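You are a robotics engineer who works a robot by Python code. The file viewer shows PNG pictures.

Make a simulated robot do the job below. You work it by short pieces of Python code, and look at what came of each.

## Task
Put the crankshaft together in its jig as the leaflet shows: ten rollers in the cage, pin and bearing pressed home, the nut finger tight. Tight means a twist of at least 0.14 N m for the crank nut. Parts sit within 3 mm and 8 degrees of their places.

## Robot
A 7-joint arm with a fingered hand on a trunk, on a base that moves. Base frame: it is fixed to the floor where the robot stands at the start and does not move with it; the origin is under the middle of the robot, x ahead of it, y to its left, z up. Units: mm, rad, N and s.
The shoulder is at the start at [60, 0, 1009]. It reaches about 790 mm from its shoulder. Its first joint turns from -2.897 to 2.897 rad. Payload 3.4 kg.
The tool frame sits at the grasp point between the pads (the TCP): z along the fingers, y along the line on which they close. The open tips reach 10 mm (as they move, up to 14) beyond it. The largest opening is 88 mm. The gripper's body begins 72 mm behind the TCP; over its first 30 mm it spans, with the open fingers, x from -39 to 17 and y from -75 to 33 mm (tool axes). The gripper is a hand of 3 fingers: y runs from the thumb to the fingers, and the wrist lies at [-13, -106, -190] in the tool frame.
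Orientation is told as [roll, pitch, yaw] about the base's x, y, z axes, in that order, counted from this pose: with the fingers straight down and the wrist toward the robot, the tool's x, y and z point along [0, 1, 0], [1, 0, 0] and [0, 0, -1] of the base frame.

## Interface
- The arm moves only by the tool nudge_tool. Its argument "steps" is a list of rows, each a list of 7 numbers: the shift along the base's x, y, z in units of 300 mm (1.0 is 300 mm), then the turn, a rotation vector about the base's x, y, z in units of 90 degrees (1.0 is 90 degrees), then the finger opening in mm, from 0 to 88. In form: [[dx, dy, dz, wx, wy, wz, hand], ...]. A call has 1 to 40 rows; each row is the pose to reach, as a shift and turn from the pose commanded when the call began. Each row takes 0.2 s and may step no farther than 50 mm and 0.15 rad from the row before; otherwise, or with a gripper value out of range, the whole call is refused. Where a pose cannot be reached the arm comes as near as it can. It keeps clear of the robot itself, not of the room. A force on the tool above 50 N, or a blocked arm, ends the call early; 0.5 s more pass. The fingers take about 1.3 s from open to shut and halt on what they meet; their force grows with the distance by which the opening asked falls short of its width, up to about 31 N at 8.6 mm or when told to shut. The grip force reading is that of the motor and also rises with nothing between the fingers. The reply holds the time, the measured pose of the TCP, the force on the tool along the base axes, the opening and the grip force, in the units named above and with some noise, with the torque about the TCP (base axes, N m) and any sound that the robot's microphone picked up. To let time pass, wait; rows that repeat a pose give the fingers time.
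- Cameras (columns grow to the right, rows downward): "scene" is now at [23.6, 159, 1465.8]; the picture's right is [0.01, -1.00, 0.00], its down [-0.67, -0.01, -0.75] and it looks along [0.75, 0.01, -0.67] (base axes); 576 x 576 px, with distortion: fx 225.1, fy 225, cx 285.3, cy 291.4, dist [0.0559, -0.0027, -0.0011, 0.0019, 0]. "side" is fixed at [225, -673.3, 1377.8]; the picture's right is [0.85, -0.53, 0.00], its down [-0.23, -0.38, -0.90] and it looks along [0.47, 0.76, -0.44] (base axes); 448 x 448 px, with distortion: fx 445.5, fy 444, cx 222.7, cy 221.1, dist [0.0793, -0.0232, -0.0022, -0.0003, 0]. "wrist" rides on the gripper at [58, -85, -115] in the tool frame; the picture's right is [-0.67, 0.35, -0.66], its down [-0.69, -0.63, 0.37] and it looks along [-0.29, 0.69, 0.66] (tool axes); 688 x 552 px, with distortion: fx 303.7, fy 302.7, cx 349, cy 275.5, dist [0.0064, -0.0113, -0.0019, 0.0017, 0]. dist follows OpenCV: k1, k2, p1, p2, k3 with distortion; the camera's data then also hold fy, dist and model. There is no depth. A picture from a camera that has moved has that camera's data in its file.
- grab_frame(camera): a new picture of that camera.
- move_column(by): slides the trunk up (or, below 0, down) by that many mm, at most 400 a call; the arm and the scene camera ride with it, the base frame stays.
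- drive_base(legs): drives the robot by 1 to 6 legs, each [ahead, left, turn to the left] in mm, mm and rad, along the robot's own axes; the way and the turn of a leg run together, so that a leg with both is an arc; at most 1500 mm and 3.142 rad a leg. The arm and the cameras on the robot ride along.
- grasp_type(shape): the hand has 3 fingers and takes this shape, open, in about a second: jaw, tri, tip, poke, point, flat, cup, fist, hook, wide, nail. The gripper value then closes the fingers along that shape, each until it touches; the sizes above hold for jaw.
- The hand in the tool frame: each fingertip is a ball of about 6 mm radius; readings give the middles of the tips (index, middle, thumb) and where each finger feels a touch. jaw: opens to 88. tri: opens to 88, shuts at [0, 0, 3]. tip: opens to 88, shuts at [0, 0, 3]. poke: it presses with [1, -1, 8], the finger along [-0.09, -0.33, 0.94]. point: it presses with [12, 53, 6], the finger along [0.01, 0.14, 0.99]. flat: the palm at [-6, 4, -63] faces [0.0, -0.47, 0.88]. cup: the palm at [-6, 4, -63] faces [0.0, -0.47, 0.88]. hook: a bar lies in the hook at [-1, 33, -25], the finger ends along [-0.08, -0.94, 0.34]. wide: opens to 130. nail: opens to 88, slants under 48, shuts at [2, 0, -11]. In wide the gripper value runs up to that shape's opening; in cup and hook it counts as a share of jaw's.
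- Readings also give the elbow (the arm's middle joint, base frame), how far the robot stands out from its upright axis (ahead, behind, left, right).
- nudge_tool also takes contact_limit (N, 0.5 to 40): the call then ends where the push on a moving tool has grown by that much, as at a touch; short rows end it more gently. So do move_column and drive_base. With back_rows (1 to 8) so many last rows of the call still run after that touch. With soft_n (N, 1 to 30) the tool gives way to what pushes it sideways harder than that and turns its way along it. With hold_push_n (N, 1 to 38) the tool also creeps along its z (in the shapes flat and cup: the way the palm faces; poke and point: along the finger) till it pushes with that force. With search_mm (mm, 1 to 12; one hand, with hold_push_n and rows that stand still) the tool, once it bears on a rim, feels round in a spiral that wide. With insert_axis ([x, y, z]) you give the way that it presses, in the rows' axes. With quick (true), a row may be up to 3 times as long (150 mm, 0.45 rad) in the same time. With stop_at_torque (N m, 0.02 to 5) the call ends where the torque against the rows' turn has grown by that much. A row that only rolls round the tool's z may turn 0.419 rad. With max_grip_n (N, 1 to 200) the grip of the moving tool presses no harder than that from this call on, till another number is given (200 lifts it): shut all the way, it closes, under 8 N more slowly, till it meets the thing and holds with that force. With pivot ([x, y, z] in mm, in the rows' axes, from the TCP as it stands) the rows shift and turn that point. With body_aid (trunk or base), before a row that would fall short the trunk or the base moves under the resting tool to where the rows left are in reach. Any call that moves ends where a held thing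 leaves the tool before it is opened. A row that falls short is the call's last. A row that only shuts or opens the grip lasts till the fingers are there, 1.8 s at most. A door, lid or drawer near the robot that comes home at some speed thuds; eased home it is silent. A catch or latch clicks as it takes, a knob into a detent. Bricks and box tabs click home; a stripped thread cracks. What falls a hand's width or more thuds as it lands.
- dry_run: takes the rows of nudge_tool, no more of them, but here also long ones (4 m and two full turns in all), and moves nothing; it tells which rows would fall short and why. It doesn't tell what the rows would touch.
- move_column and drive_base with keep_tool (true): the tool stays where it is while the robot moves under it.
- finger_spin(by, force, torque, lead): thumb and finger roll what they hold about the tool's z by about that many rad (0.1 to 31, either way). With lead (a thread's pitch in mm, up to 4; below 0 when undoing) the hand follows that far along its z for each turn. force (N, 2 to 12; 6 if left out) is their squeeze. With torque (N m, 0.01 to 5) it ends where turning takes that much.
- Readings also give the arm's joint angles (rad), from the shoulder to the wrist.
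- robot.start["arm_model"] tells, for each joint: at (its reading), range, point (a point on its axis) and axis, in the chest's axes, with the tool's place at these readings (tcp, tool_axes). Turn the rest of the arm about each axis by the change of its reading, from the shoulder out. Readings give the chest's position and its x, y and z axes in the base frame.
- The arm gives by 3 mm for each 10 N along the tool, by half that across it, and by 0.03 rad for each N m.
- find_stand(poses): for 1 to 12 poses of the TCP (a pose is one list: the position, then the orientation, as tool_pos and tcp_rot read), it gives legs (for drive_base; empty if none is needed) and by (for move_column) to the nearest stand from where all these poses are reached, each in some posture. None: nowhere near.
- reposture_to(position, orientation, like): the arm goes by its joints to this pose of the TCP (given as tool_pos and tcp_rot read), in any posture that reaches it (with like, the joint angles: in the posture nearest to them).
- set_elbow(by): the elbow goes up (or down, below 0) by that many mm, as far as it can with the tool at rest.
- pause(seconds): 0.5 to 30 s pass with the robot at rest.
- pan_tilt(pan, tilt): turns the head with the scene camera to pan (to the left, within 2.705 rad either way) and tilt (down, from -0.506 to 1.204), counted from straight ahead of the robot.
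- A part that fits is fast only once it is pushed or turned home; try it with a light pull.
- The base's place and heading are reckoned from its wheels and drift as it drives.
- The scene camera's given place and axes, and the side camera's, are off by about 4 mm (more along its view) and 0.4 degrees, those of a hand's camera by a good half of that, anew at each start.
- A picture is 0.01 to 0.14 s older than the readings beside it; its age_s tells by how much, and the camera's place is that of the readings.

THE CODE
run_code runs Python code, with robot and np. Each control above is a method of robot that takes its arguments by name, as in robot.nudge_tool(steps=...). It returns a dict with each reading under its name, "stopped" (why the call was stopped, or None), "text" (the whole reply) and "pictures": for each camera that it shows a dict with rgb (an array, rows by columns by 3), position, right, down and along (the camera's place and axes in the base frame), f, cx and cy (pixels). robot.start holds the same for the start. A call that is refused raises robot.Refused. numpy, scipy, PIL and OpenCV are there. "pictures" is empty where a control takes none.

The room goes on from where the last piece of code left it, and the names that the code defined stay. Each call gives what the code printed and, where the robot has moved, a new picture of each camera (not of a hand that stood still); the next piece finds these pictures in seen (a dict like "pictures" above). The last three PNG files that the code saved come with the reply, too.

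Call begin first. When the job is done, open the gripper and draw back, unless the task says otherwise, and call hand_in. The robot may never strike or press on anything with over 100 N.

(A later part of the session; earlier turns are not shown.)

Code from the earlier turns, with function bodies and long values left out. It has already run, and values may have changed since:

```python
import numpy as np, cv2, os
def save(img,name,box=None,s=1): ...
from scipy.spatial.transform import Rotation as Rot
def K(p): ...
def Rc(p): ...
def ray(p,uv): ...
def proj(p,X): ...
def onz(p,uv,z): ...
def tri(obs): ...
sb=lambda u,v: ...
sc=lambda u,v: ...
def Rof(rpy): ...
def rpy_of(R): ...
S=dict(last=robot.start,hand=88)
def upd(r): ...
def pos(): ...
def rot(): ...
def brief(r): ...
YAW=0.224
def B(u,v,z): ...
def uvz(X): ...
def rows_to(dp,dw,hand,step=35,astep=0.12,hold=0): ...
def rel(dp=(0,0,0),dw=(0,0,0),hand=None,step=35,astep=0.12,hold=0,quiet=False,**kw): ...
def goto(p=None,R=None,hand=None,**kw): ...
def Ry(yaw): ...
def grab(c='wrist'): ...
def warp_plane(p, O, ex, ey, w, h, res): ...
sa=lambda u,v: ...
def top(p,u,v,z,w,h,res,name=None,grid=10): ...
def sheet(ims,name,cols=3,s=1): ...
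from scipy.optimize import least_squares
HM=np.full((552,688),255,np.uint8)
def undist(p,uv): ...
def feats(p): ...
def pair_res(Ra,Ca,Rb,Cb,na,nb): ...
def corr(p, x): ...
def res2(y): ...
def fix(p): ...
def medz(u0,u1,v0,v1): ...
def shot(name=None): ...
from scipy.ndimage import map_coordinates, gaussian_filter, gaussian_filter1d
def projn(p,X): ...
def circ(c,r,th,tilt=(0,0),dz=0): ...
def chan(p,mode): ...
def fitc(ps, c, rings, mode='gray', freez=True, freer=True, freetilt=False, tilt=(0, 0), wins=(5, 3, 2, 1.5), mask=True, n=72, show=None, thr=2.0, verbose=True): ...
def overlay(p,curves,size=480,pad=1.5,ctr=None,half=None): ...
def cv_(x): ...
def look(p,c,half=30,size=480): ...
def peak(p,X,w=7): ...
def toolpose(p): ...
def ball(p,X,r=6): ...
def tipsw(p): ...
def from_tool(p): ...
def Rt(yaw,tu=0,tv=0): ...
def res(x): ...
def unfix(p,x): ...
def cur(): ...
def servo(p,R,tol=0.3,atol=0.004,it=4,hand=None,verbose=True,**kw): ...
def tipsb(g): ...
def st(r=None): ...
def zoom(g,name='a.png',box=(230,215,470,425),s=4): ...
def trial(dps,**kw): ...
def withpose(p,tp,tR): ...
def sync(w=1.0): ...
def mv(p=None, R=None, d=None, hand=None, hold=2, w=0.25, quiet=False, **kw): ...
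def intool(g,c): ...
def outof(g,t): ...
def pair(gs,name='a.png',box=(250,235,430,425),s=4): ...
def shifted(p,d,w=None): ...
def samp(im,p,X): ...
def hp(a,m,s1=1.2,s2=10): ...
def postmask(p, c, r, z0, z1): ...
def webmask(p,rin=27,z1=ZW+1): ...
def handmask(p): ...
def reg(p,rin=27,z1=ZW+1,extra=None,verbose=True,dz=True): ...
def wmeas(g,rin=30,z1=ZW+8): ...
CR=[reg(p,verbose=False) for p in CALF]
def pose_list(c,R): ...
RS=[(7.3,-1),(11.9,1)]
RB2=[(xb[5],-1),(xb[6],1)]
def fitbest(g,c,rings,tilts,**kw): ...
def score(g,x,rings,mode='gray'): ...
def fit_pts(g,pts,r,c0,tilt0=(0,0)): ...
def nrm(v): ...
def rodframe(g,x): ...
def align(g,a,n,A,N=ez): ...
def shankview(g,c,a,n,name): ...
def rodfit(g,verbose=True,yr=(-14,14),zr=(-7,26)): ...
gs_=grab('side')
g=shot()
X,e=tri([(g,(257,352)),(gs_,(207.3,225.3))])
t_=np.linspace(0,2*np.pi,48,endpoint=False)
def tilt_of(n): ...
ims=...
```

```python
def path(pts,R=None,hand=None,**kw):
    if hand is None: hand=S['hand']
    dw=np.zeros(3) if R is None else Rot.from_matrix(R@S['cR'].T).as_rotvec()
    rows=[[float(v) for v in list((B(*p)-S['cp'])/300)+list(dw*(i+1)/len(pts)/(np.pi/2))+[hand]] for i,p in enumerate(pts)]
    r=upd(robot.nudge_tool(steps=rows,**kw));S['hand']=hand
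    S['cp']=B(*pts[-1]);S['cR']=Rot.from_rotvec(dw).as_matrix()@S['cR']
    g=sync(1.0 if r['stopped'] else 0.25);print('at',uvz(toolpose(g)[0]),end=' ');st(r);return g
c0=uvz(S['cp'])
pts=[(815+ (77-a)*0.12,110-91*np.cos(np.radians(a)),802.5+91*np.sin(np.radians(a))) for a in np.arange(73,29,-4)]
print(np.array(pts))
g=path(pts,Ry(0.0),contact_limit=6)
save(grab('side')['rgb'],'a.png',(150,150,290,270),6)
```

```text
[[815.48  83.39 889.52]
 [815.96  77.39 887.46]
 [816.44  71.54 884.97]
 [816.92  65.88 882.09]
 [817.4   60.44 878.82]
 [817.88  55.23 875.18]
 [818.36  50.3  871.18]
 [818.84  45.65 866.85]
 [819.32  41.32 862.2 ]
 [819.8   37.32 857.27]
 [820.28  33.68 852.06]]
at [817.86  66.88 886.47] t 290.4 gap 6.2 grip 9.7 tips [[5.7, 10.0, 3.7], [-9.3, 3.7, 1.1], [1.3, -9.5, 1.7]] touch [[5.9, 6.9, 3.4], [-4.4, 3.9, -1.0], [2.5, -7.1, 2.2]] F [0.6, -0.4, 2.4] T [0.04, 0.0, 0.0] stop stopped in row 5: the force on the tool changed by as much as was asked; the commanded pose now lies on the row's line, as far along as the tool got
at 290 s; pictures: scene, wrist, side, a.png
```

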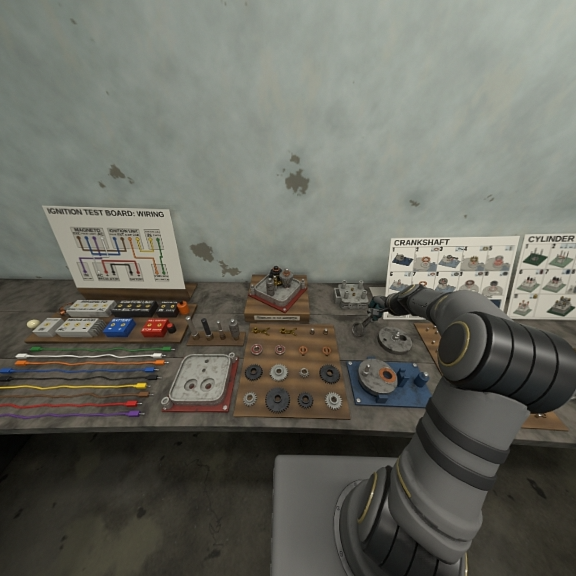

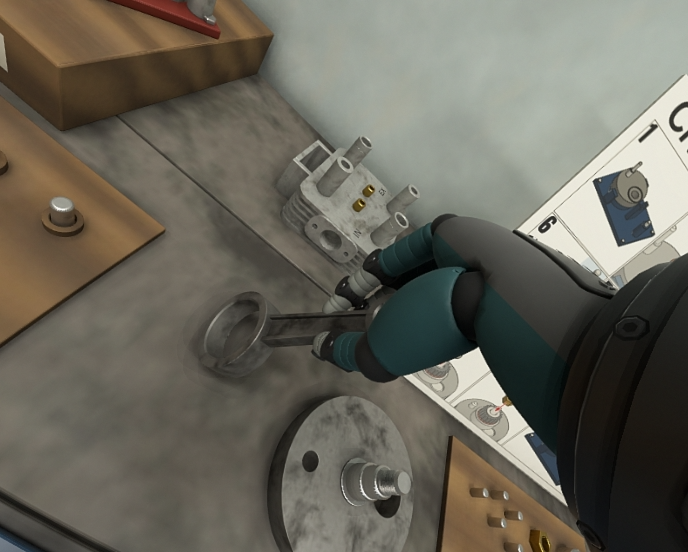

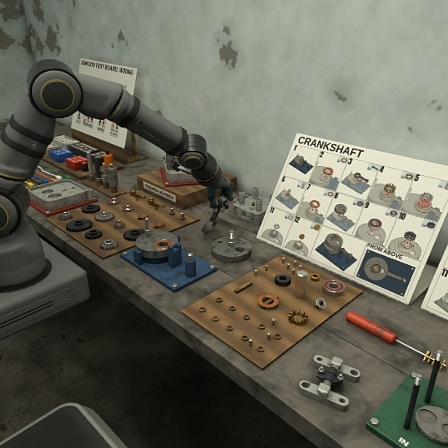

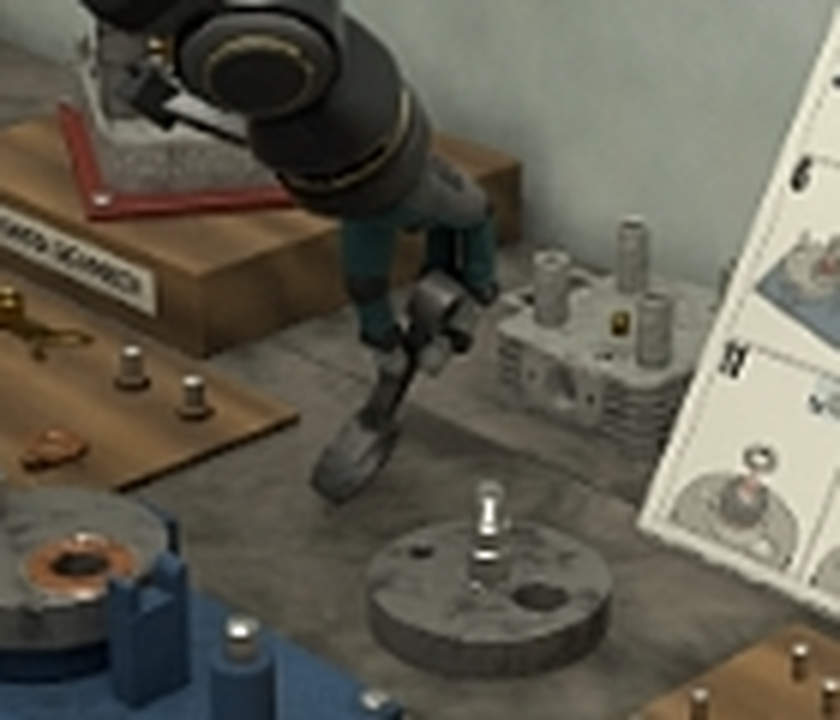

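```python
pts=[(818+(58-a)*0.1,110-92*np.cos(np.radians(a))+7*np.sin(np.radians(a)),803.5+92*np.sin(np.radians(a))+7*np.cos(np.radians(a))) for a in np.arange(56,29,-2.5)]
g=path(pts,Rt(0,0.42,0),contact_limit=7)
save(grab('side')['rgb'],'a.png',(150,150,290,270),6)
```

```text
at [819.34  35.2  854.24] t 293.2 gap 6.0 grip 9.1 tips [[5.6, 10.2, 4.5], [-8.9, 7.0, 3.2], [1.1, -10.7, 3.3]] touch [[4.5, 7.1, 4.3], [-6.0, 8.0, -1.9], [2.8, -5.8, 3.5]] F [0.2, -0.1, -0.3] T [0.05, 0.0, -0.02] stop None
at 293 s; pictures: scene, wrist, side, a.png
```

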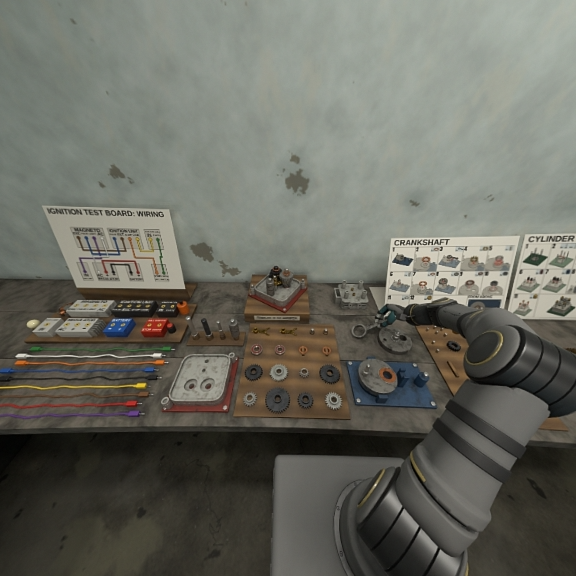

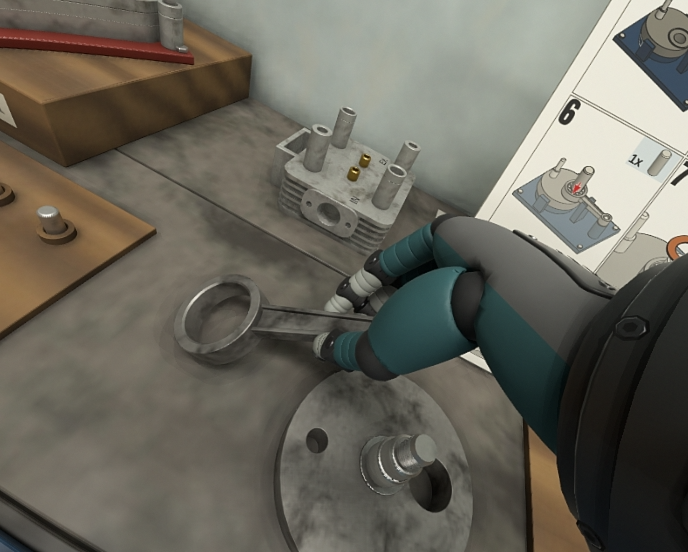

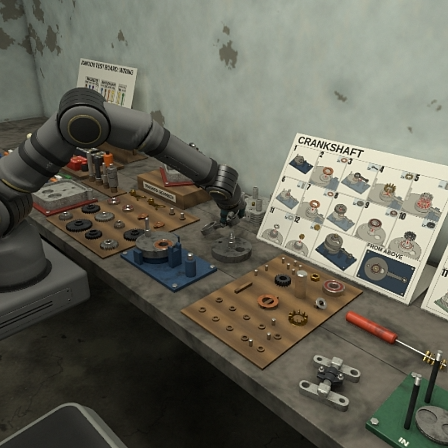

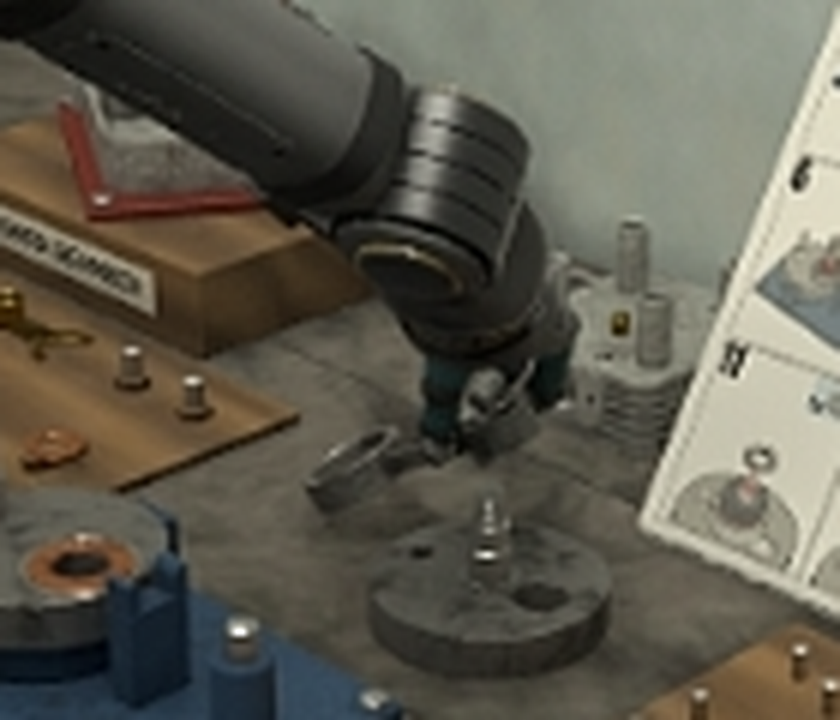

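```python
g=mv((822,58,846),step=3,contact_limit=7)
g=mv((824,70,822),step=3,contact_limit=5)
g=mv(d=(0,0,-10),step=2,contact_limit=3)
ga=g
g=mv(hand=14);g=mv(hand=30)
g=mv(d=(0,0,50),R=Ry(0),step=10)
g=mv((850,30,925),hand=50)
top(g,820,90,814,200,200,4,'a.png',grid=20);pair([ga],'b.png',box=(130,200,430,430),s=3)
```

```text
at [820.63  58.53 842.19] cmd [821.61  58.03 845.24] t 295.5 gap 6.3 grip 9.2 tips [[4.7, 10.5, 3.9], [-8.9, 7.0, 3.2], [-0.6, -11.0, 1.9]] touch [[4.1, 7.2, 4.4], [-7.4, 9.6, -2.4], [0.8, -6.6, 2.2]] F [0.07, -0.17, 0.12] T [0.09, 0.07, 0.01] stop None
at [822.92  69.53 821.33] cmd [823.74  69.94 821.77] t 297.9 gap 6.4 grip 8.0 tips [[5.0, 10.1, 2.5], [-10.5, 7.1, 3.2], [0.0, -11.3, 3.2]] touch [[4.4, 6.1, 4.0], [-8.1, 8.7, -1.8], [1.5, -7.4, 2.4]] F [0.38, -0.66, -0.08] T [0.07, 0.05, -0.01] stop None
at [821.11  69.52 813.4 ] cmd [822.18  70.19 812.88] t 299.7 gap 6.9 grip 10.6 tips [[5.0, 10.1, 2.5], [-8.9, 7.2, 3.1], [-0.3, -10.5, 2.1]] touch [[5.2, 5.4, 3.4], [-9.2, 8.4, -0.2], [1.4, -6.4, 1.4]] F [0.4, 0.2, 0.2] T [0.04, 0.08, 0.02] stop stopped in row 6: the force on the tool changed by as much as was asked; the commanded pose now lies on the row's line, as far along as the tool got
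at [822.71  70.21 812.59] cmd [822.4   70.25 812.76] t 301.0 gap 11.4 grip 0.1 tips [[5.7, 11.9, 3.9], [-9.8, 10.3, 3.5], [-0.3, -14.1, 4.0]] touch [None, [-10.6, 8.0, 5.1], None] F [-0.41, 0.13, 0.6] T [-0.01, 0.02, -0.01] stop None
at [822.8   69.98 813.71] cmd [822.47  70.17 813.06] t 302.6 gap 29.6 grip 0.0 tips [[6.4, 21.1, 4.2], [-8.5, 21.7, 3.5], [0.0, -22.6, 3.0]] touch [None, [-12.1, 19.7, 10.2], None] F [0.16, 0.03, 1.67] T [-0.01, -0.09, 0.02] stop None
at [821.53  70.89 863.44] cmd [822.3   70.14 863.26] t 304.0 gap 29.0 grip 0.0 tips [[6.4, 21.1, 4.2], [-10.5, 20.7, 4.2], [0.0, -22.6, 3.0]] touch None F [-0.28, -0.03, -0.51] T [-0.03, 0.0, 0.03] stop None
at [850.27  31.64 924.06] cmd [850.05  30.3  924.92] t 305.1 gap 48.2 grip 0.1 tips [[5.5, 30.9, 3.8], [-9.8, 31.0, 3.3], [0.4, -30.6, 2.8]] touch None F [0.24, -0.01, 0.41] T [0.02, 0.05, 0.02] stop None
at 305 s; pictures: scene, wrist, side, a.png, b.png
```

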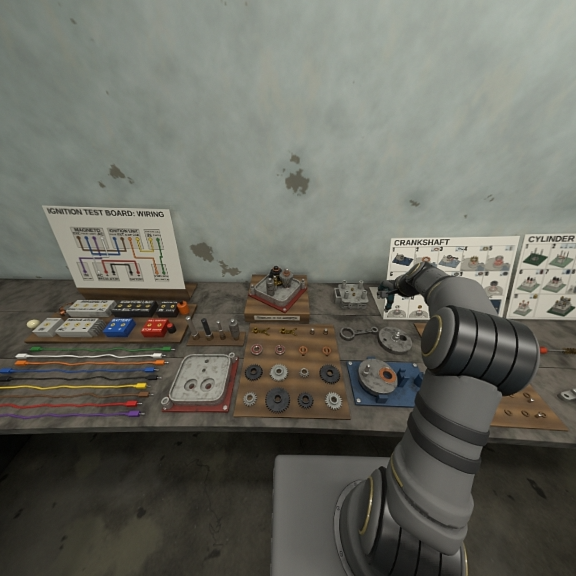

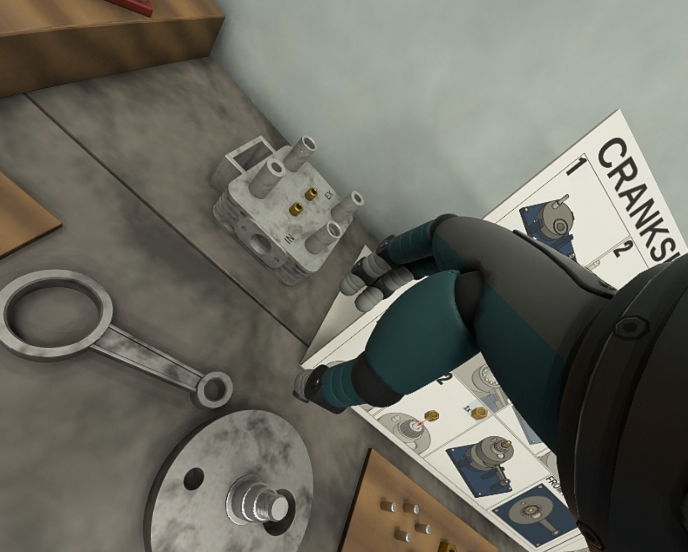

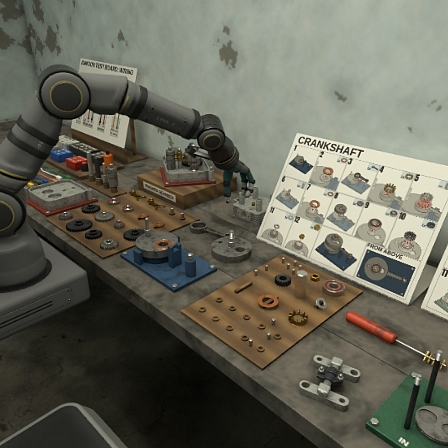

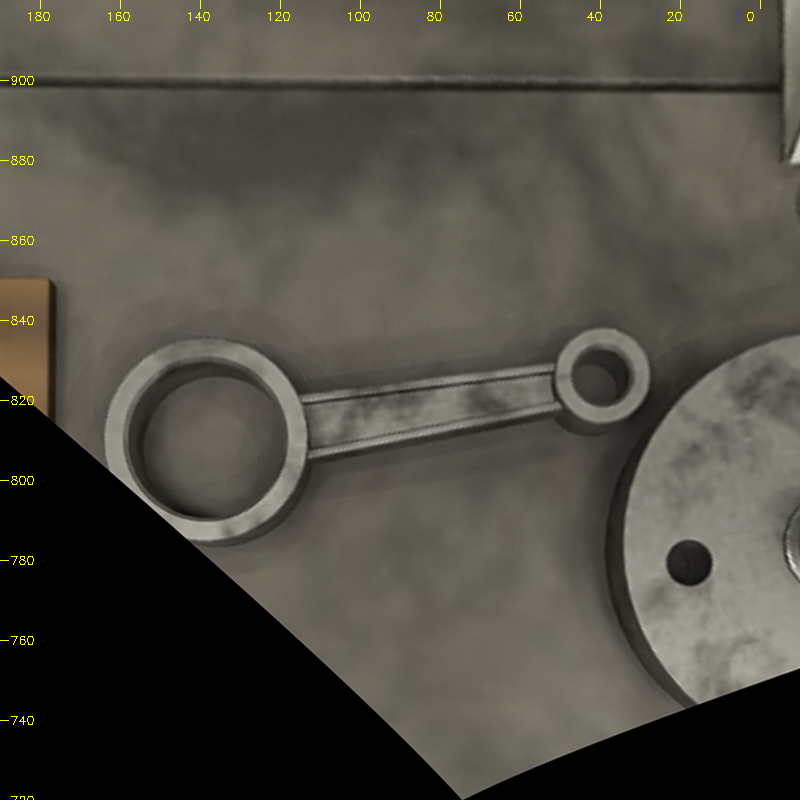

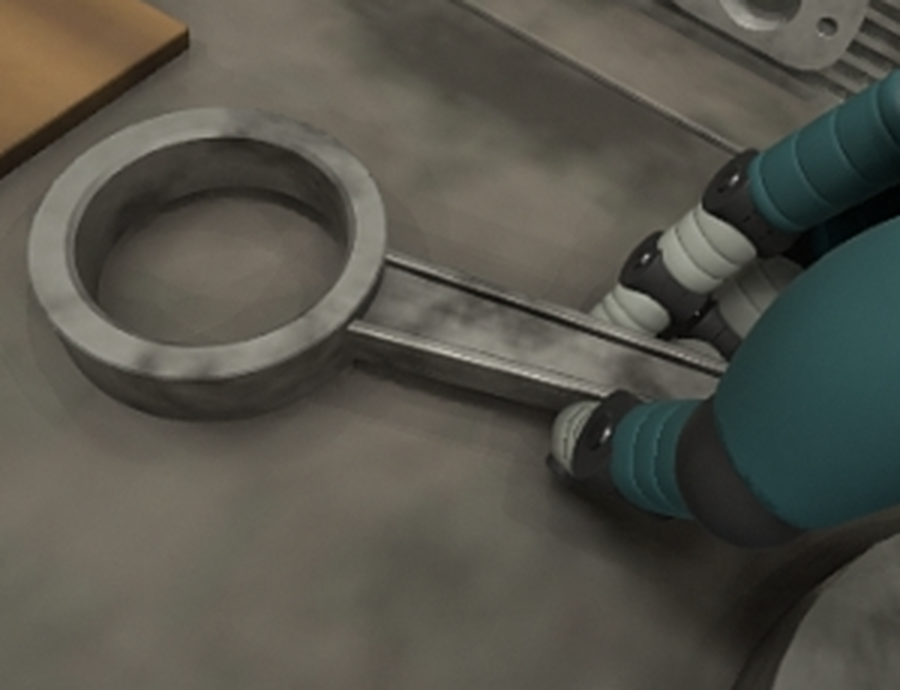

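```python
ims=[]
for z in (860,863,866):
    ims+=[top(CR[i],634,24,z,40,50,9,grid=5) for i in (3,9,8,5)]
sheet(ims,'a.png',4)
xb=fitc([g],(810,138,814.1),RB2,freez=False,wins=(6,4,2,2));xs=fitc([g],(826,39.3,814.1),RS,freez=False,wins=(6,4,2,2))
```

```text
c [810.18 138.53 814.1 ] tilt [0. 0.] dia [41.29 50.58] n 118 med 0.12
c [826.06  39.35 814.1 ] tilt [0. 0.] dia [15.66 23.48] n 144 med 0.13
at 305 s; pictures: a.png
```

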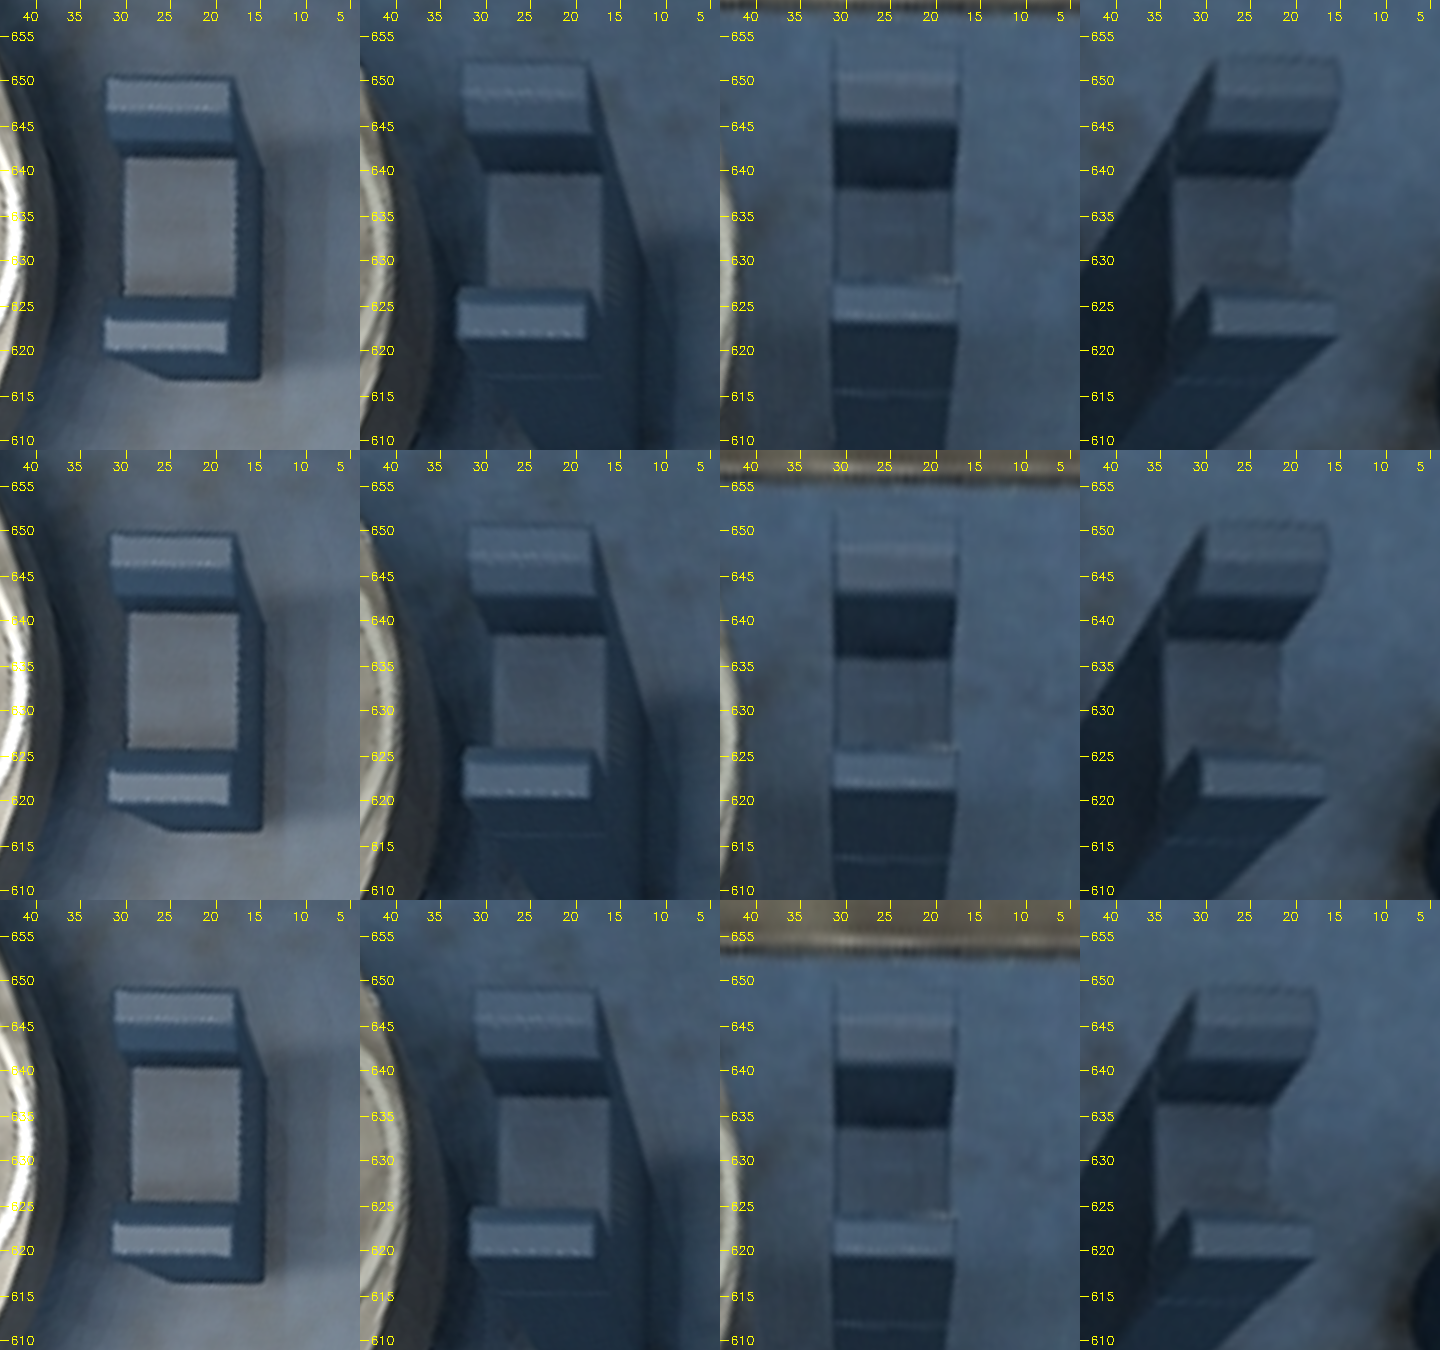

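```python
upd(robot.grasp_type(shape='tip'))
a_=nrm(xs[:2]-xb[:2]);yw=np.arctan2(a_[0],-a_[1]);c=xb[:2]+a_*29.5;print(yw,c)
g=mv((*c,870),Ry(yw),hand=32,max_grip_n=20)
g=mv((*c,828),step=10)
xb=fitc([g],xb[:3],RB2,freez=False,mask=False,wins=(6,4,2,2));t=intool(g,xb[:3]);print(t)
e=uvz(S['cR']@(t-np.array([29.3,0,0])));e[2]=-11;print(e)
g=mv(d=e,step=4)
xb=fitc([g],xb[:3],RB2,freez=False,mask=False,wins=(6,4,2,2));t=intool(g,xb[:3]);print(t)
pair([g],box=(180,200,430,430),s=4)
```

```text
0.15871515381181014 [814.85 109.4 ]
at [813.84 110.58 869.53] cmd [814.6  109.84 869.97] t 307.7 gap 30.4 grip 0.1 tips [[-0.5, 18.5, 2.3], [-8.0, -2.3, -40.1], [-0.3, -20.5, 2.4]] touch None F [-0.04, 0.26, -0.04] T [0.0, 0.02, 0.0] stop None
at [814.2  109.43 828.67] cmd [814.7  109.44 828.08] t 309.2 gap 32.6 grip 0.0 tips [[0.4, 20.8, 2.6], [-8.0, -2.3, -40.1], [0.0, -22.7, 1.7]] touch None F [-0.08, 0.11, -0.31] T [0.02, 0.02, -0.01] stop None
c [811.51 137.64 814.1 ] tilt [0. 0.] dia [39.9  50.51] n 141 med 0.32
[28.36  1.64 14.43]
[  1.76  -0.71 -11.  ]
at [815.42 109.31 817.42] cmd [816.42 108.75 817.22] t 310.3 gap 32.6 grip 0.1 tips [[0.4, 20.8, 2.6], [-8.0, -2.3, -40.1], [0.0, -22.7, 1.7]] touch None F [-0.33, -0.3, 0.26] T [0.01, 0.0, -0.02] stop None
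c [809.28 137.98 814.1 ] tilt [0. 0.] dia [39.53 50.14] n 143 med 0.26
[29.29 -1.67  3.19]
at 310 s; pictures: scene, wrist, side, a.png
```

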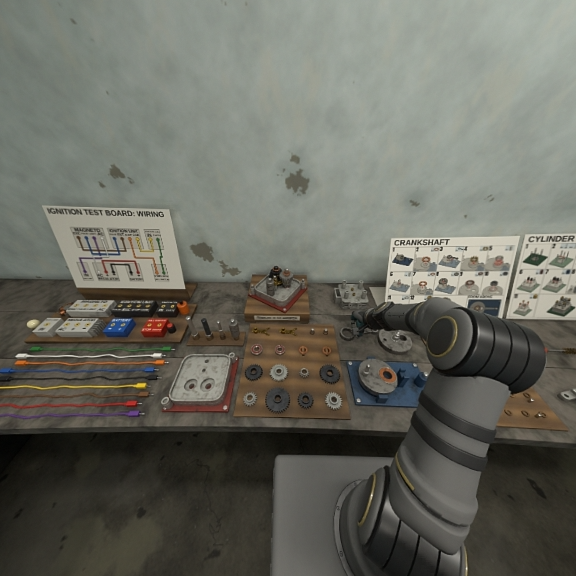

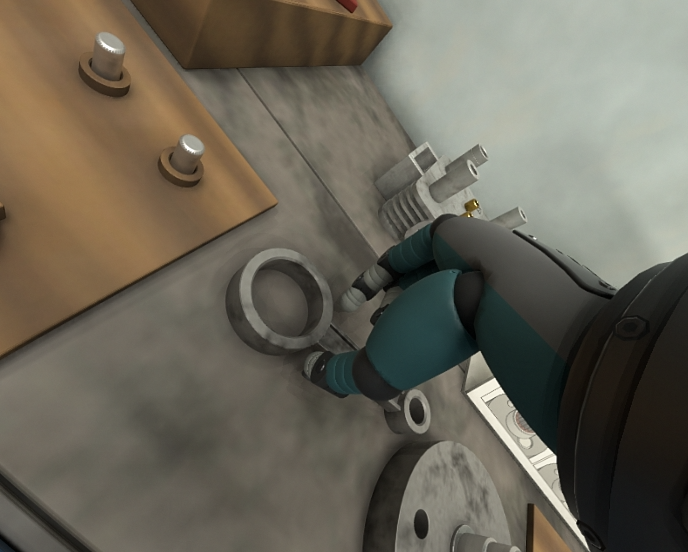

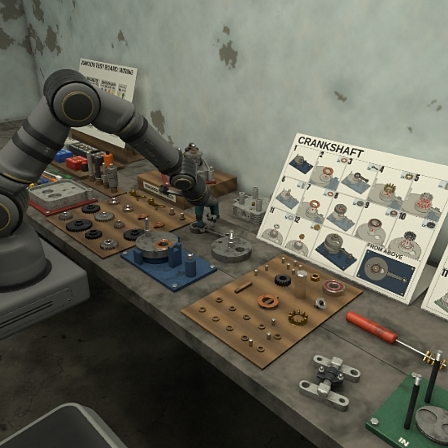

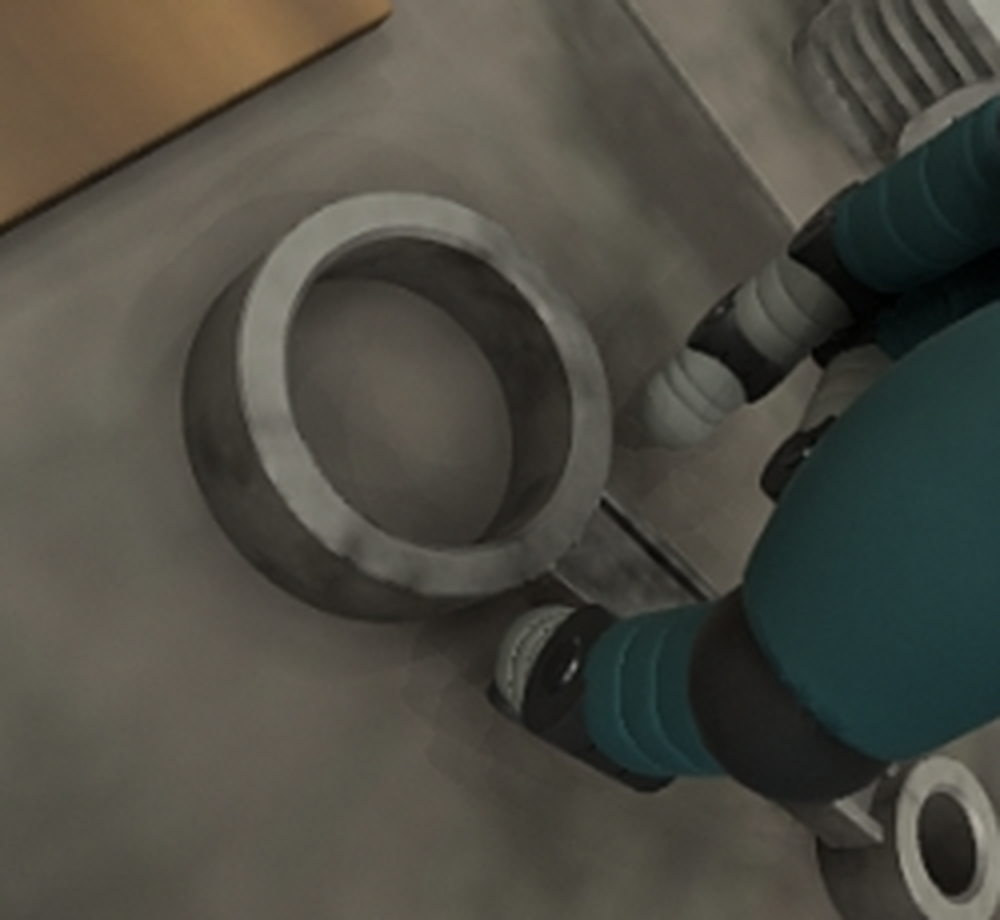

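```python
def rod2(g,cb,cs,verbose=True,wins=(5,3,2,2)):
    # joint fit of both rings: big centre, yaw, pitch, roll
    d=np.array(cs)-np.array(cb);y=np.r_[cb,np.arctan2(d[1],d[0]),np.arcsin(d[2]/np.linalg.norm(d)),S.get('roll',0.)]
    t_=np.linspace(0,2*np.pi,60,endpoint=False);im=gaussian_filter(chan(g,'gray'),0.5)
    def curves(y,dt=0):
        Rr=Rot.from_euler('ZYX',[y[3]+YAW,-y[4],y[5]]).as_matrix();out=[]
        for cx,r in ((0,25.3),(0,20.65),(100.2,11.85),(100.2,7.8)):
            out.append(B(*y[:3])+np.c_[cx+r*np.cos(t_+dt),r*np.sin(t_+dt),0*t_]@Rr.T)
        return out
    hm=HM.copy();cv2.rectangle(hm,(380,385),(440,440),255,-1);cv2.rectangle(hm,(240,230),(340,358),255,-1)
    for w in wins:
        obs=[]
        for c,c2,pol in zip(curves(y),curves(y,.01),(1,-1,1,-1)):
            a=projn(g,c);tt=projn(g,c2)-a;nn=np.c_[tt[:,1],-tt[:,0]];nn/=np.linalg.norm(nn,axis=1)[:,None];nn*=np.sign(np.sum(nn*(a-a.mean(0)),1))[:,None]
            s=np.arange(-w-1,w+1.01,0.125);q=a[:,None]+s[None,:,None]*nn[:,None]
            I=map_coordinates(im,[q[...,1],q[...,0]],order=1,mode='nearest');G=-gaussian_filter1d(I,3,axis=1,order=1)*8*pol;G[:,:8]=0;G[:,-8:]=0
            b=G.argmax(1);ok=(G.max(1)>3)&(b>8)&(b<len(s)-9)&(hm[np.clip(a[:,1].astype(int),0,551),np.clip(a[:,0].astype(int),0,687)]>0)
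            obs.append((ok,a+s[b][:,None]*nn,nn))
        f=lambda y:np.concatenate([np.sum((projn(g,c)-e)*nn,1)[ok] for c,(ok,e,nn) in zip(curves(y),obs)])
        so=least_squares(f,y,loss='cauchy',f_scale=max(.25,w/8),x_scale=[1,1,1,.02,.02,.02]);y=so.x
    cs=uvz(curves(y)[2].mean(0));S['roll']=y[5];S['rodc']=curves(y)
    if verbose: print('big',y[:3],'small',cs,'yaw,pitch,roll',np.degrees(y[3:]),'n',len(so.fun),'med %.2f'%np.median(abs(so.fun)),'tool',intool(g,y[:3]),intool(g,cs))
    return y[:3],cs,y
g=mv(d=(-1,0,-6.8),step=2,contact_limit=2.5);print(tipsb(g))
cb,cs,y=rod2(g,xb[:3],xs[:3],wins=(8,5,3,2))
g=mv(hand=19)
g0=mv(hand=8,max_grip_n=16,hold=3);cb,cs,y=rod2(g0,cb,cs);tb,ts=intool(g0,cb),intool(g0,cs)
g=mv(d=(0,0,10),step=2);upd(robot.pause(seconds=2));st();g=shot()
cb,cs,y=rod2(g,outof(g,tb),outof(g,ts),wins=(10,6,3,2))
save(overlay(g,S['rodc'],size=900,half=125,ctr=np.array([330,335])),'a.png')
```

```text
at [815.8  110.06 810.41] cmd [815.54 108.96 810.35] t 311.7 gap 32.6 grip 0.1 tips [[0.4, 20.8, 2.6], [-8.0, -2.3, -40.1], [0.0, -22.7, 1.7]] touch None F [0.5, 0.28, -0.19] T [0.01, 0.03, -0.02] stop None
[[836.3  113.61 807.78]
 [814.75 102.08 850.56]
 [793.37 106.59 808.73]]
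big [811.37 138.87 815.59] small [826.92  39.88 815.68] yaw,pitch,roll [-81.07   0.05  -0.24] n 192 med 0.25 tool [29.11  0.   -5.38] [-71.09   0.29  -4.79]
at [815.64 110.21 810.91] cmd [815.59 109.16 810.42] t 313.9 gap 19.0 grip 1.5 tips [[0.3, 12.9, 3.1], [-6.2, -2.3, -46.8], [0.3, -13.7, 2.0]] touch [[0.5, 8.2, 2.5], None, [0.1, -8.2, 2.3]] F [-0.19, 0.01, 0.36] T [-0.01, 0.02, 0.01] stop None
at [815.75 110.2  810.22] cmd [815.67 109.3  810.3 ] t 315.1 gap 16.8 grip 16.0 tips [[0.1, 11.3, 0.9], [-7.6, -1.6, -48.7], [0.2, -12.4, 0.9]] touch [[0.8, 7.9, 2.2], None, [0.6, -8.6, 0.5]] F [-0.06, -0.15, -0.19] T [-0.01, -0.03, 0.02] stop None
big [813.04 139.56 815.32] small [827.4   40.39 815.65] yaw,pitch,roll [-81.76   0.19  -0.11] n 181 med 0.18 tool [29.39  1.79 -5.3 ] [-70.8    0.86  -4.95]
at [815.05 110.02 820.33] cmd [815.59 109.33 820.31] t 316.6 gap 16.8 grip 15.8 tips [[0.1, 11.3, 0.9], [-7.6, -1.6, -48.7], [0.2, -12.4, 0.9]] touch [[1.4, 7.9, 1.9], None, [1.5, -7.8, 1.3]] F [0.14, -0.12, -1.21] T [-0.02, 0.01, 0.04] stop None
t 318.6 gap 16.8 grip 16.4 tips [[0.1, 11.3, 0.9], [-7.6, -1.6, -48.7], [0.2, -12.4, 0.9]] touch [[1.1, 8.1, 2.7], None, [1.6, -7.7, 1.8]] F [-0.01, 0.16, -2.13] T [0.03, 0.01, 0.02] stop None
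big [813.43 138.24 826.72] small [826.91  39.45 816.77] yaw,pitch,roll [-82.23  -5.7   -2.45] n 212 med 0.47 tool [28.15  2.67 -6.56] [-71.51   0.96   3.72]
at 319 s; pictures: scene, wrist, side, a.png
```

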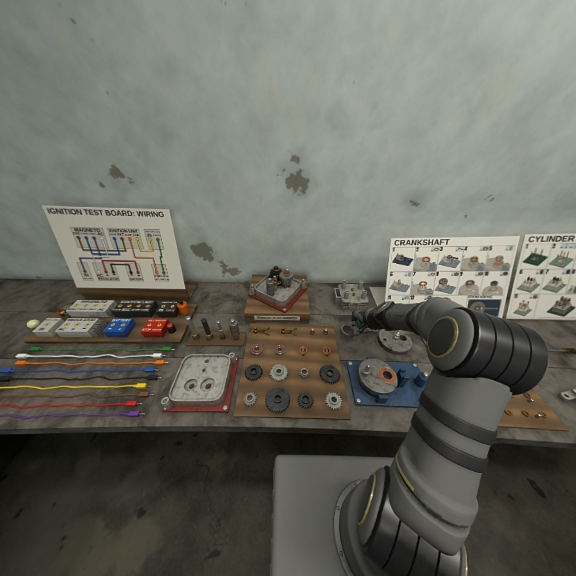

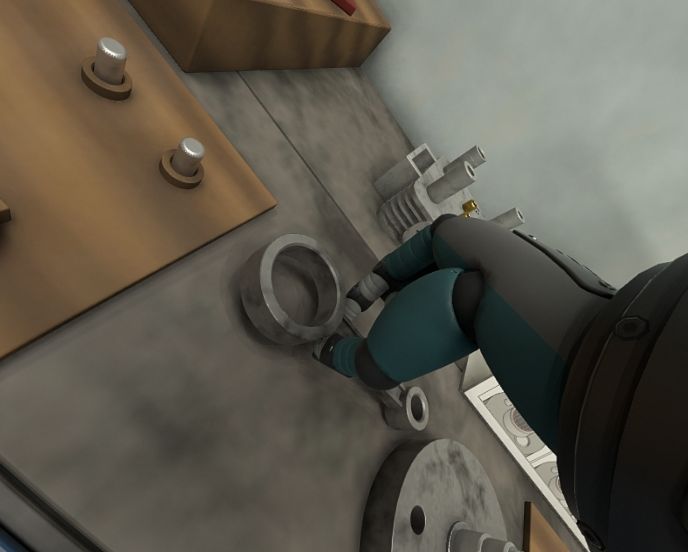

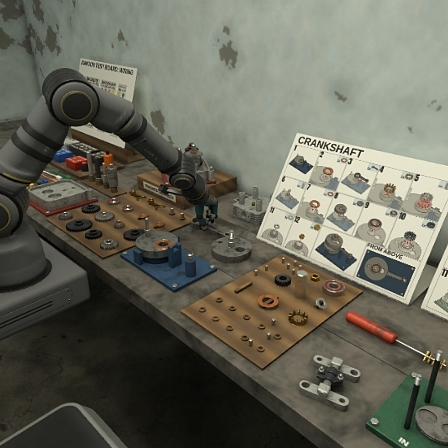

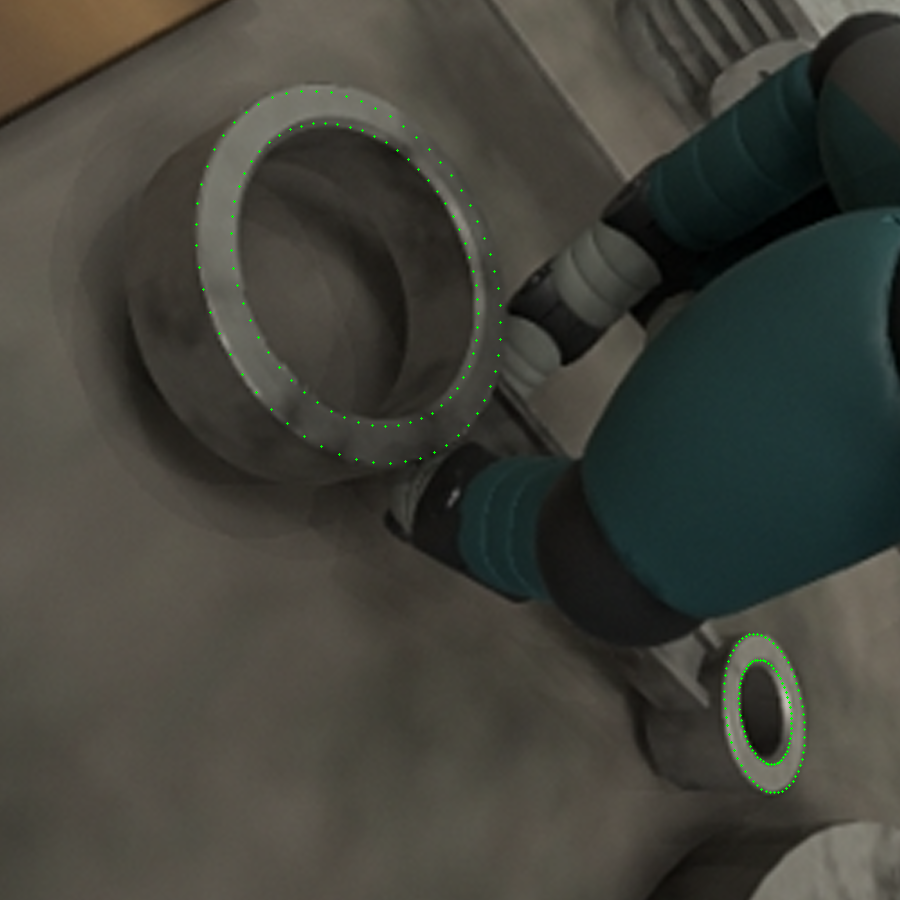

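```python
def rodtrack(g,tb,ts,verbose=True):
    best=None
    for dz in (0,4,8,12,16,22):
        ts2=np.array(ts)+[dz*dz/140,0,dz];tb2=np.array(tb)+[-dz*0.1,0,-dz*0.4]
        S['roll']=0.
        try: cb,cs,y=rod2(g,outof(g,tb2),outof(g,ts2),verbose=False,wins=(8,5,3,2))
        except Exception as ex: continue
        im=gaussian_filter(chan(g,'gray'),0.5);s=0
        for c,pol in zip(S['rodc'],(1,-1,1,-1)):
            m=c.mean(0);d=nrm_rows(c-m)*0.4;a=projn(g,c-d);b=projn(g,c+d)
            s+=np.mean(np.clip((map_coordinates(im,a.T[::-1],order=1)-map_coordinates(im,b.T[::-1],order=1))*pol,-12,12))
        if best is None or s>best[0]: best=(s,cb,cs,y)
    S['roll']=best[3][5];print('score %.1f'%best[0],end=' ');return rod2(g,best[1],best[2],wins=(2,2))
def nrm_rows(a): return a/np.linalg.norm(a,axis=1)[:,None]
g=mv(d=(0,0,20),step=2);upd(robot.pause(seconds=2));st();g=shot()
cb,cs,y=rodtrack(g,tb,ts)
save(overlay(g,S['rodc'],size=900,half=125,ctr=np.array([330,335])),'a.png')
```

```text
at [816.57 110.11 840.87] cmd [815.87 109.4  840.48] t 321.1 gap 16.8 grip 16.0 tips [[1.1, 11.1, 2.2], [-7.6, -1.6, -48.7], [0.2, -12.4, 0.9]] touch [[1.4, 8.3, 1.5], None, [1.0, -8.3, 1.0]] F [0.27, 0.21, -2.08] T [0.04, 0.03, -0.01] stop None
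t 323.1 gap 14.8 grip 16.3 tips [[0.8, 10.4, 1.4], [-6.9, -2.0, -48.9], [-0.5, -12.9, 1.7]] touch [[0.2, 7.5, 1.9], None, [0.0, -9.5, 2.5]] F [-0.19, 0.02, -1.87] T [-0.05, -0.02, -0.02] stop None
score 32.5 big [813.77 137.92 846.77] small [830.04  39.59 836.42] yaw,pitch,roll [-80.6   -5.93  -1.66] n 191 med 0.38 tool [27.76  1.4  -5.97] [-71.86   2.39   4.74]
at 323 s; pictures: scene, wrist, side, a.png
```

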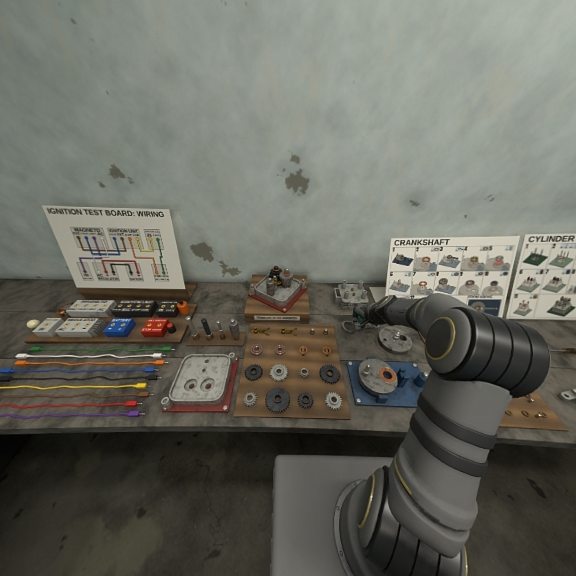

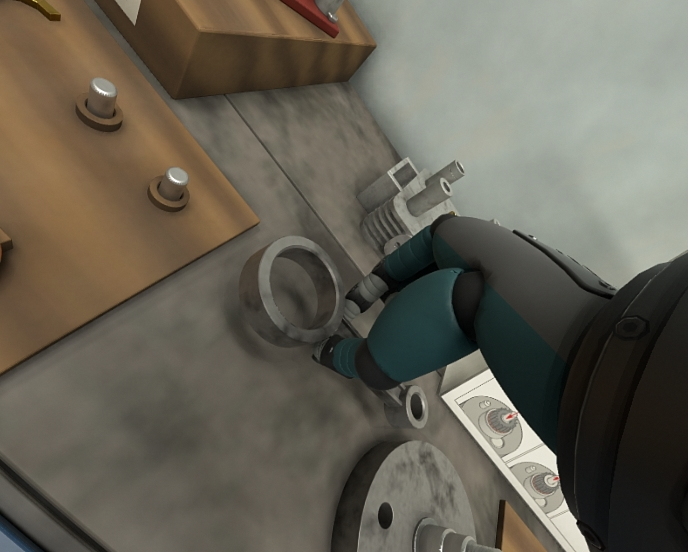

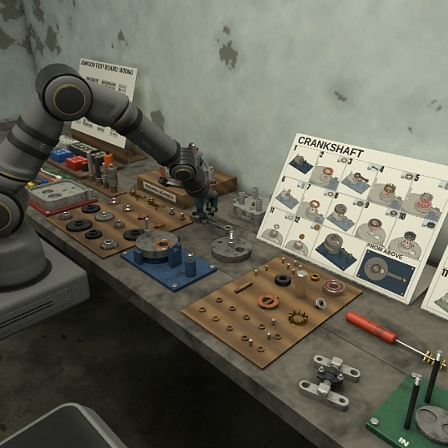

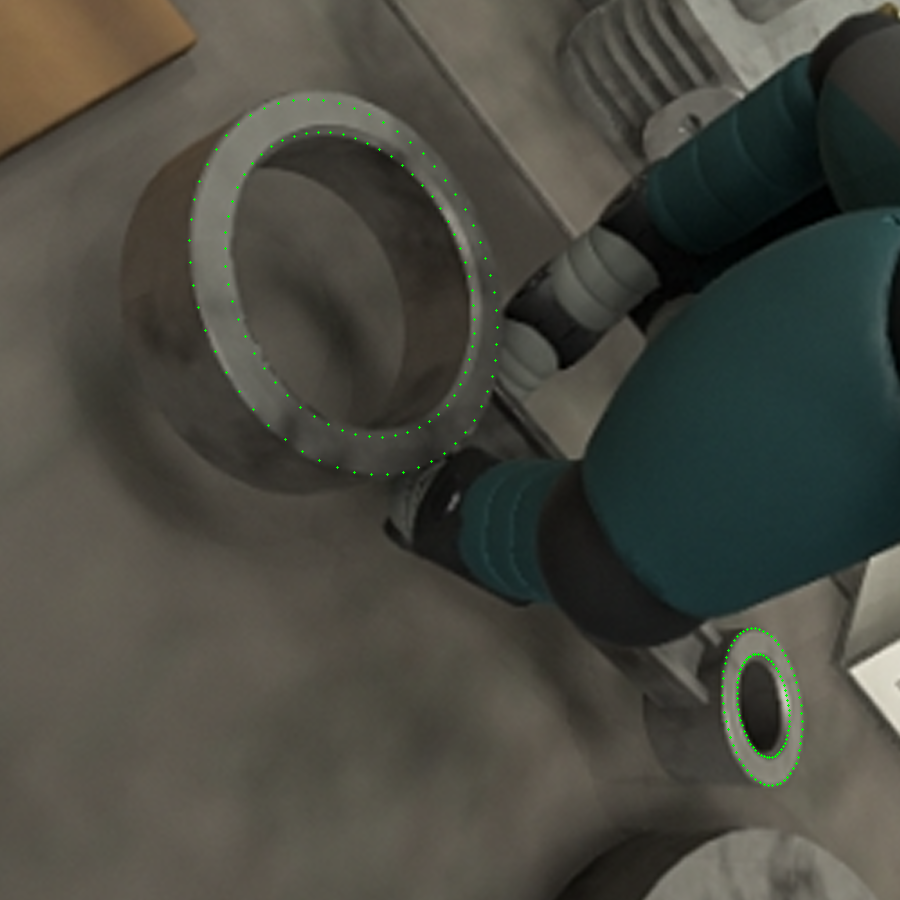

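```python
for q,c_,tl in ((g0,outof(g0,tb),(0,0)),(g,cb+[0,0,1.5],(0.12,0))):
    x=fitc([q],c_,[(20.65,-1),(25.3,1)],freer=False,freetilt=True,tilt=tl,mask=False,wins=(5,3,2,2));print(intool(q,x[:3]),score(q,x,RB2))
x2=fitc([g],cs,[(7.8,-1),(11.85,1)],freer=False,freetilt=False,tilt=x[3:5],mask=False,wins=(3,2,2));print(intool(g,x2[:3]),np.linalg.norm(x2[:3]-x[:3]))
print('up-angle',np.degrees(np.arcsin((x2[2]-x[2])/100)))
save(overlay(g,cv_(x)+cv_(x2),size=900,half=125,ctr=np.array([330,335])),'a.png')
```

```text
c [813.   139.55 815.37] tilt [0.24 0.12] dia [41.3 50.6] n 112 med 0.13
[29.39  1.75 -5.36] 21.092312
c [814.7  138.27 846.29] tilt [ 8.77 -0.11] dia [41.3 50.6] n 122 med 0.28
[27.97  2.38 -5.49] 20.251713
c [835.82  33.68 829.31] tilt [ 8.77 -0.11] dia [15.6 23.7] n 131 med 0.50
[-78.56   7.2   11.87] 108.04612899093942
up-angle -9.775605938647308
at 323 s; pictures: a.png
```

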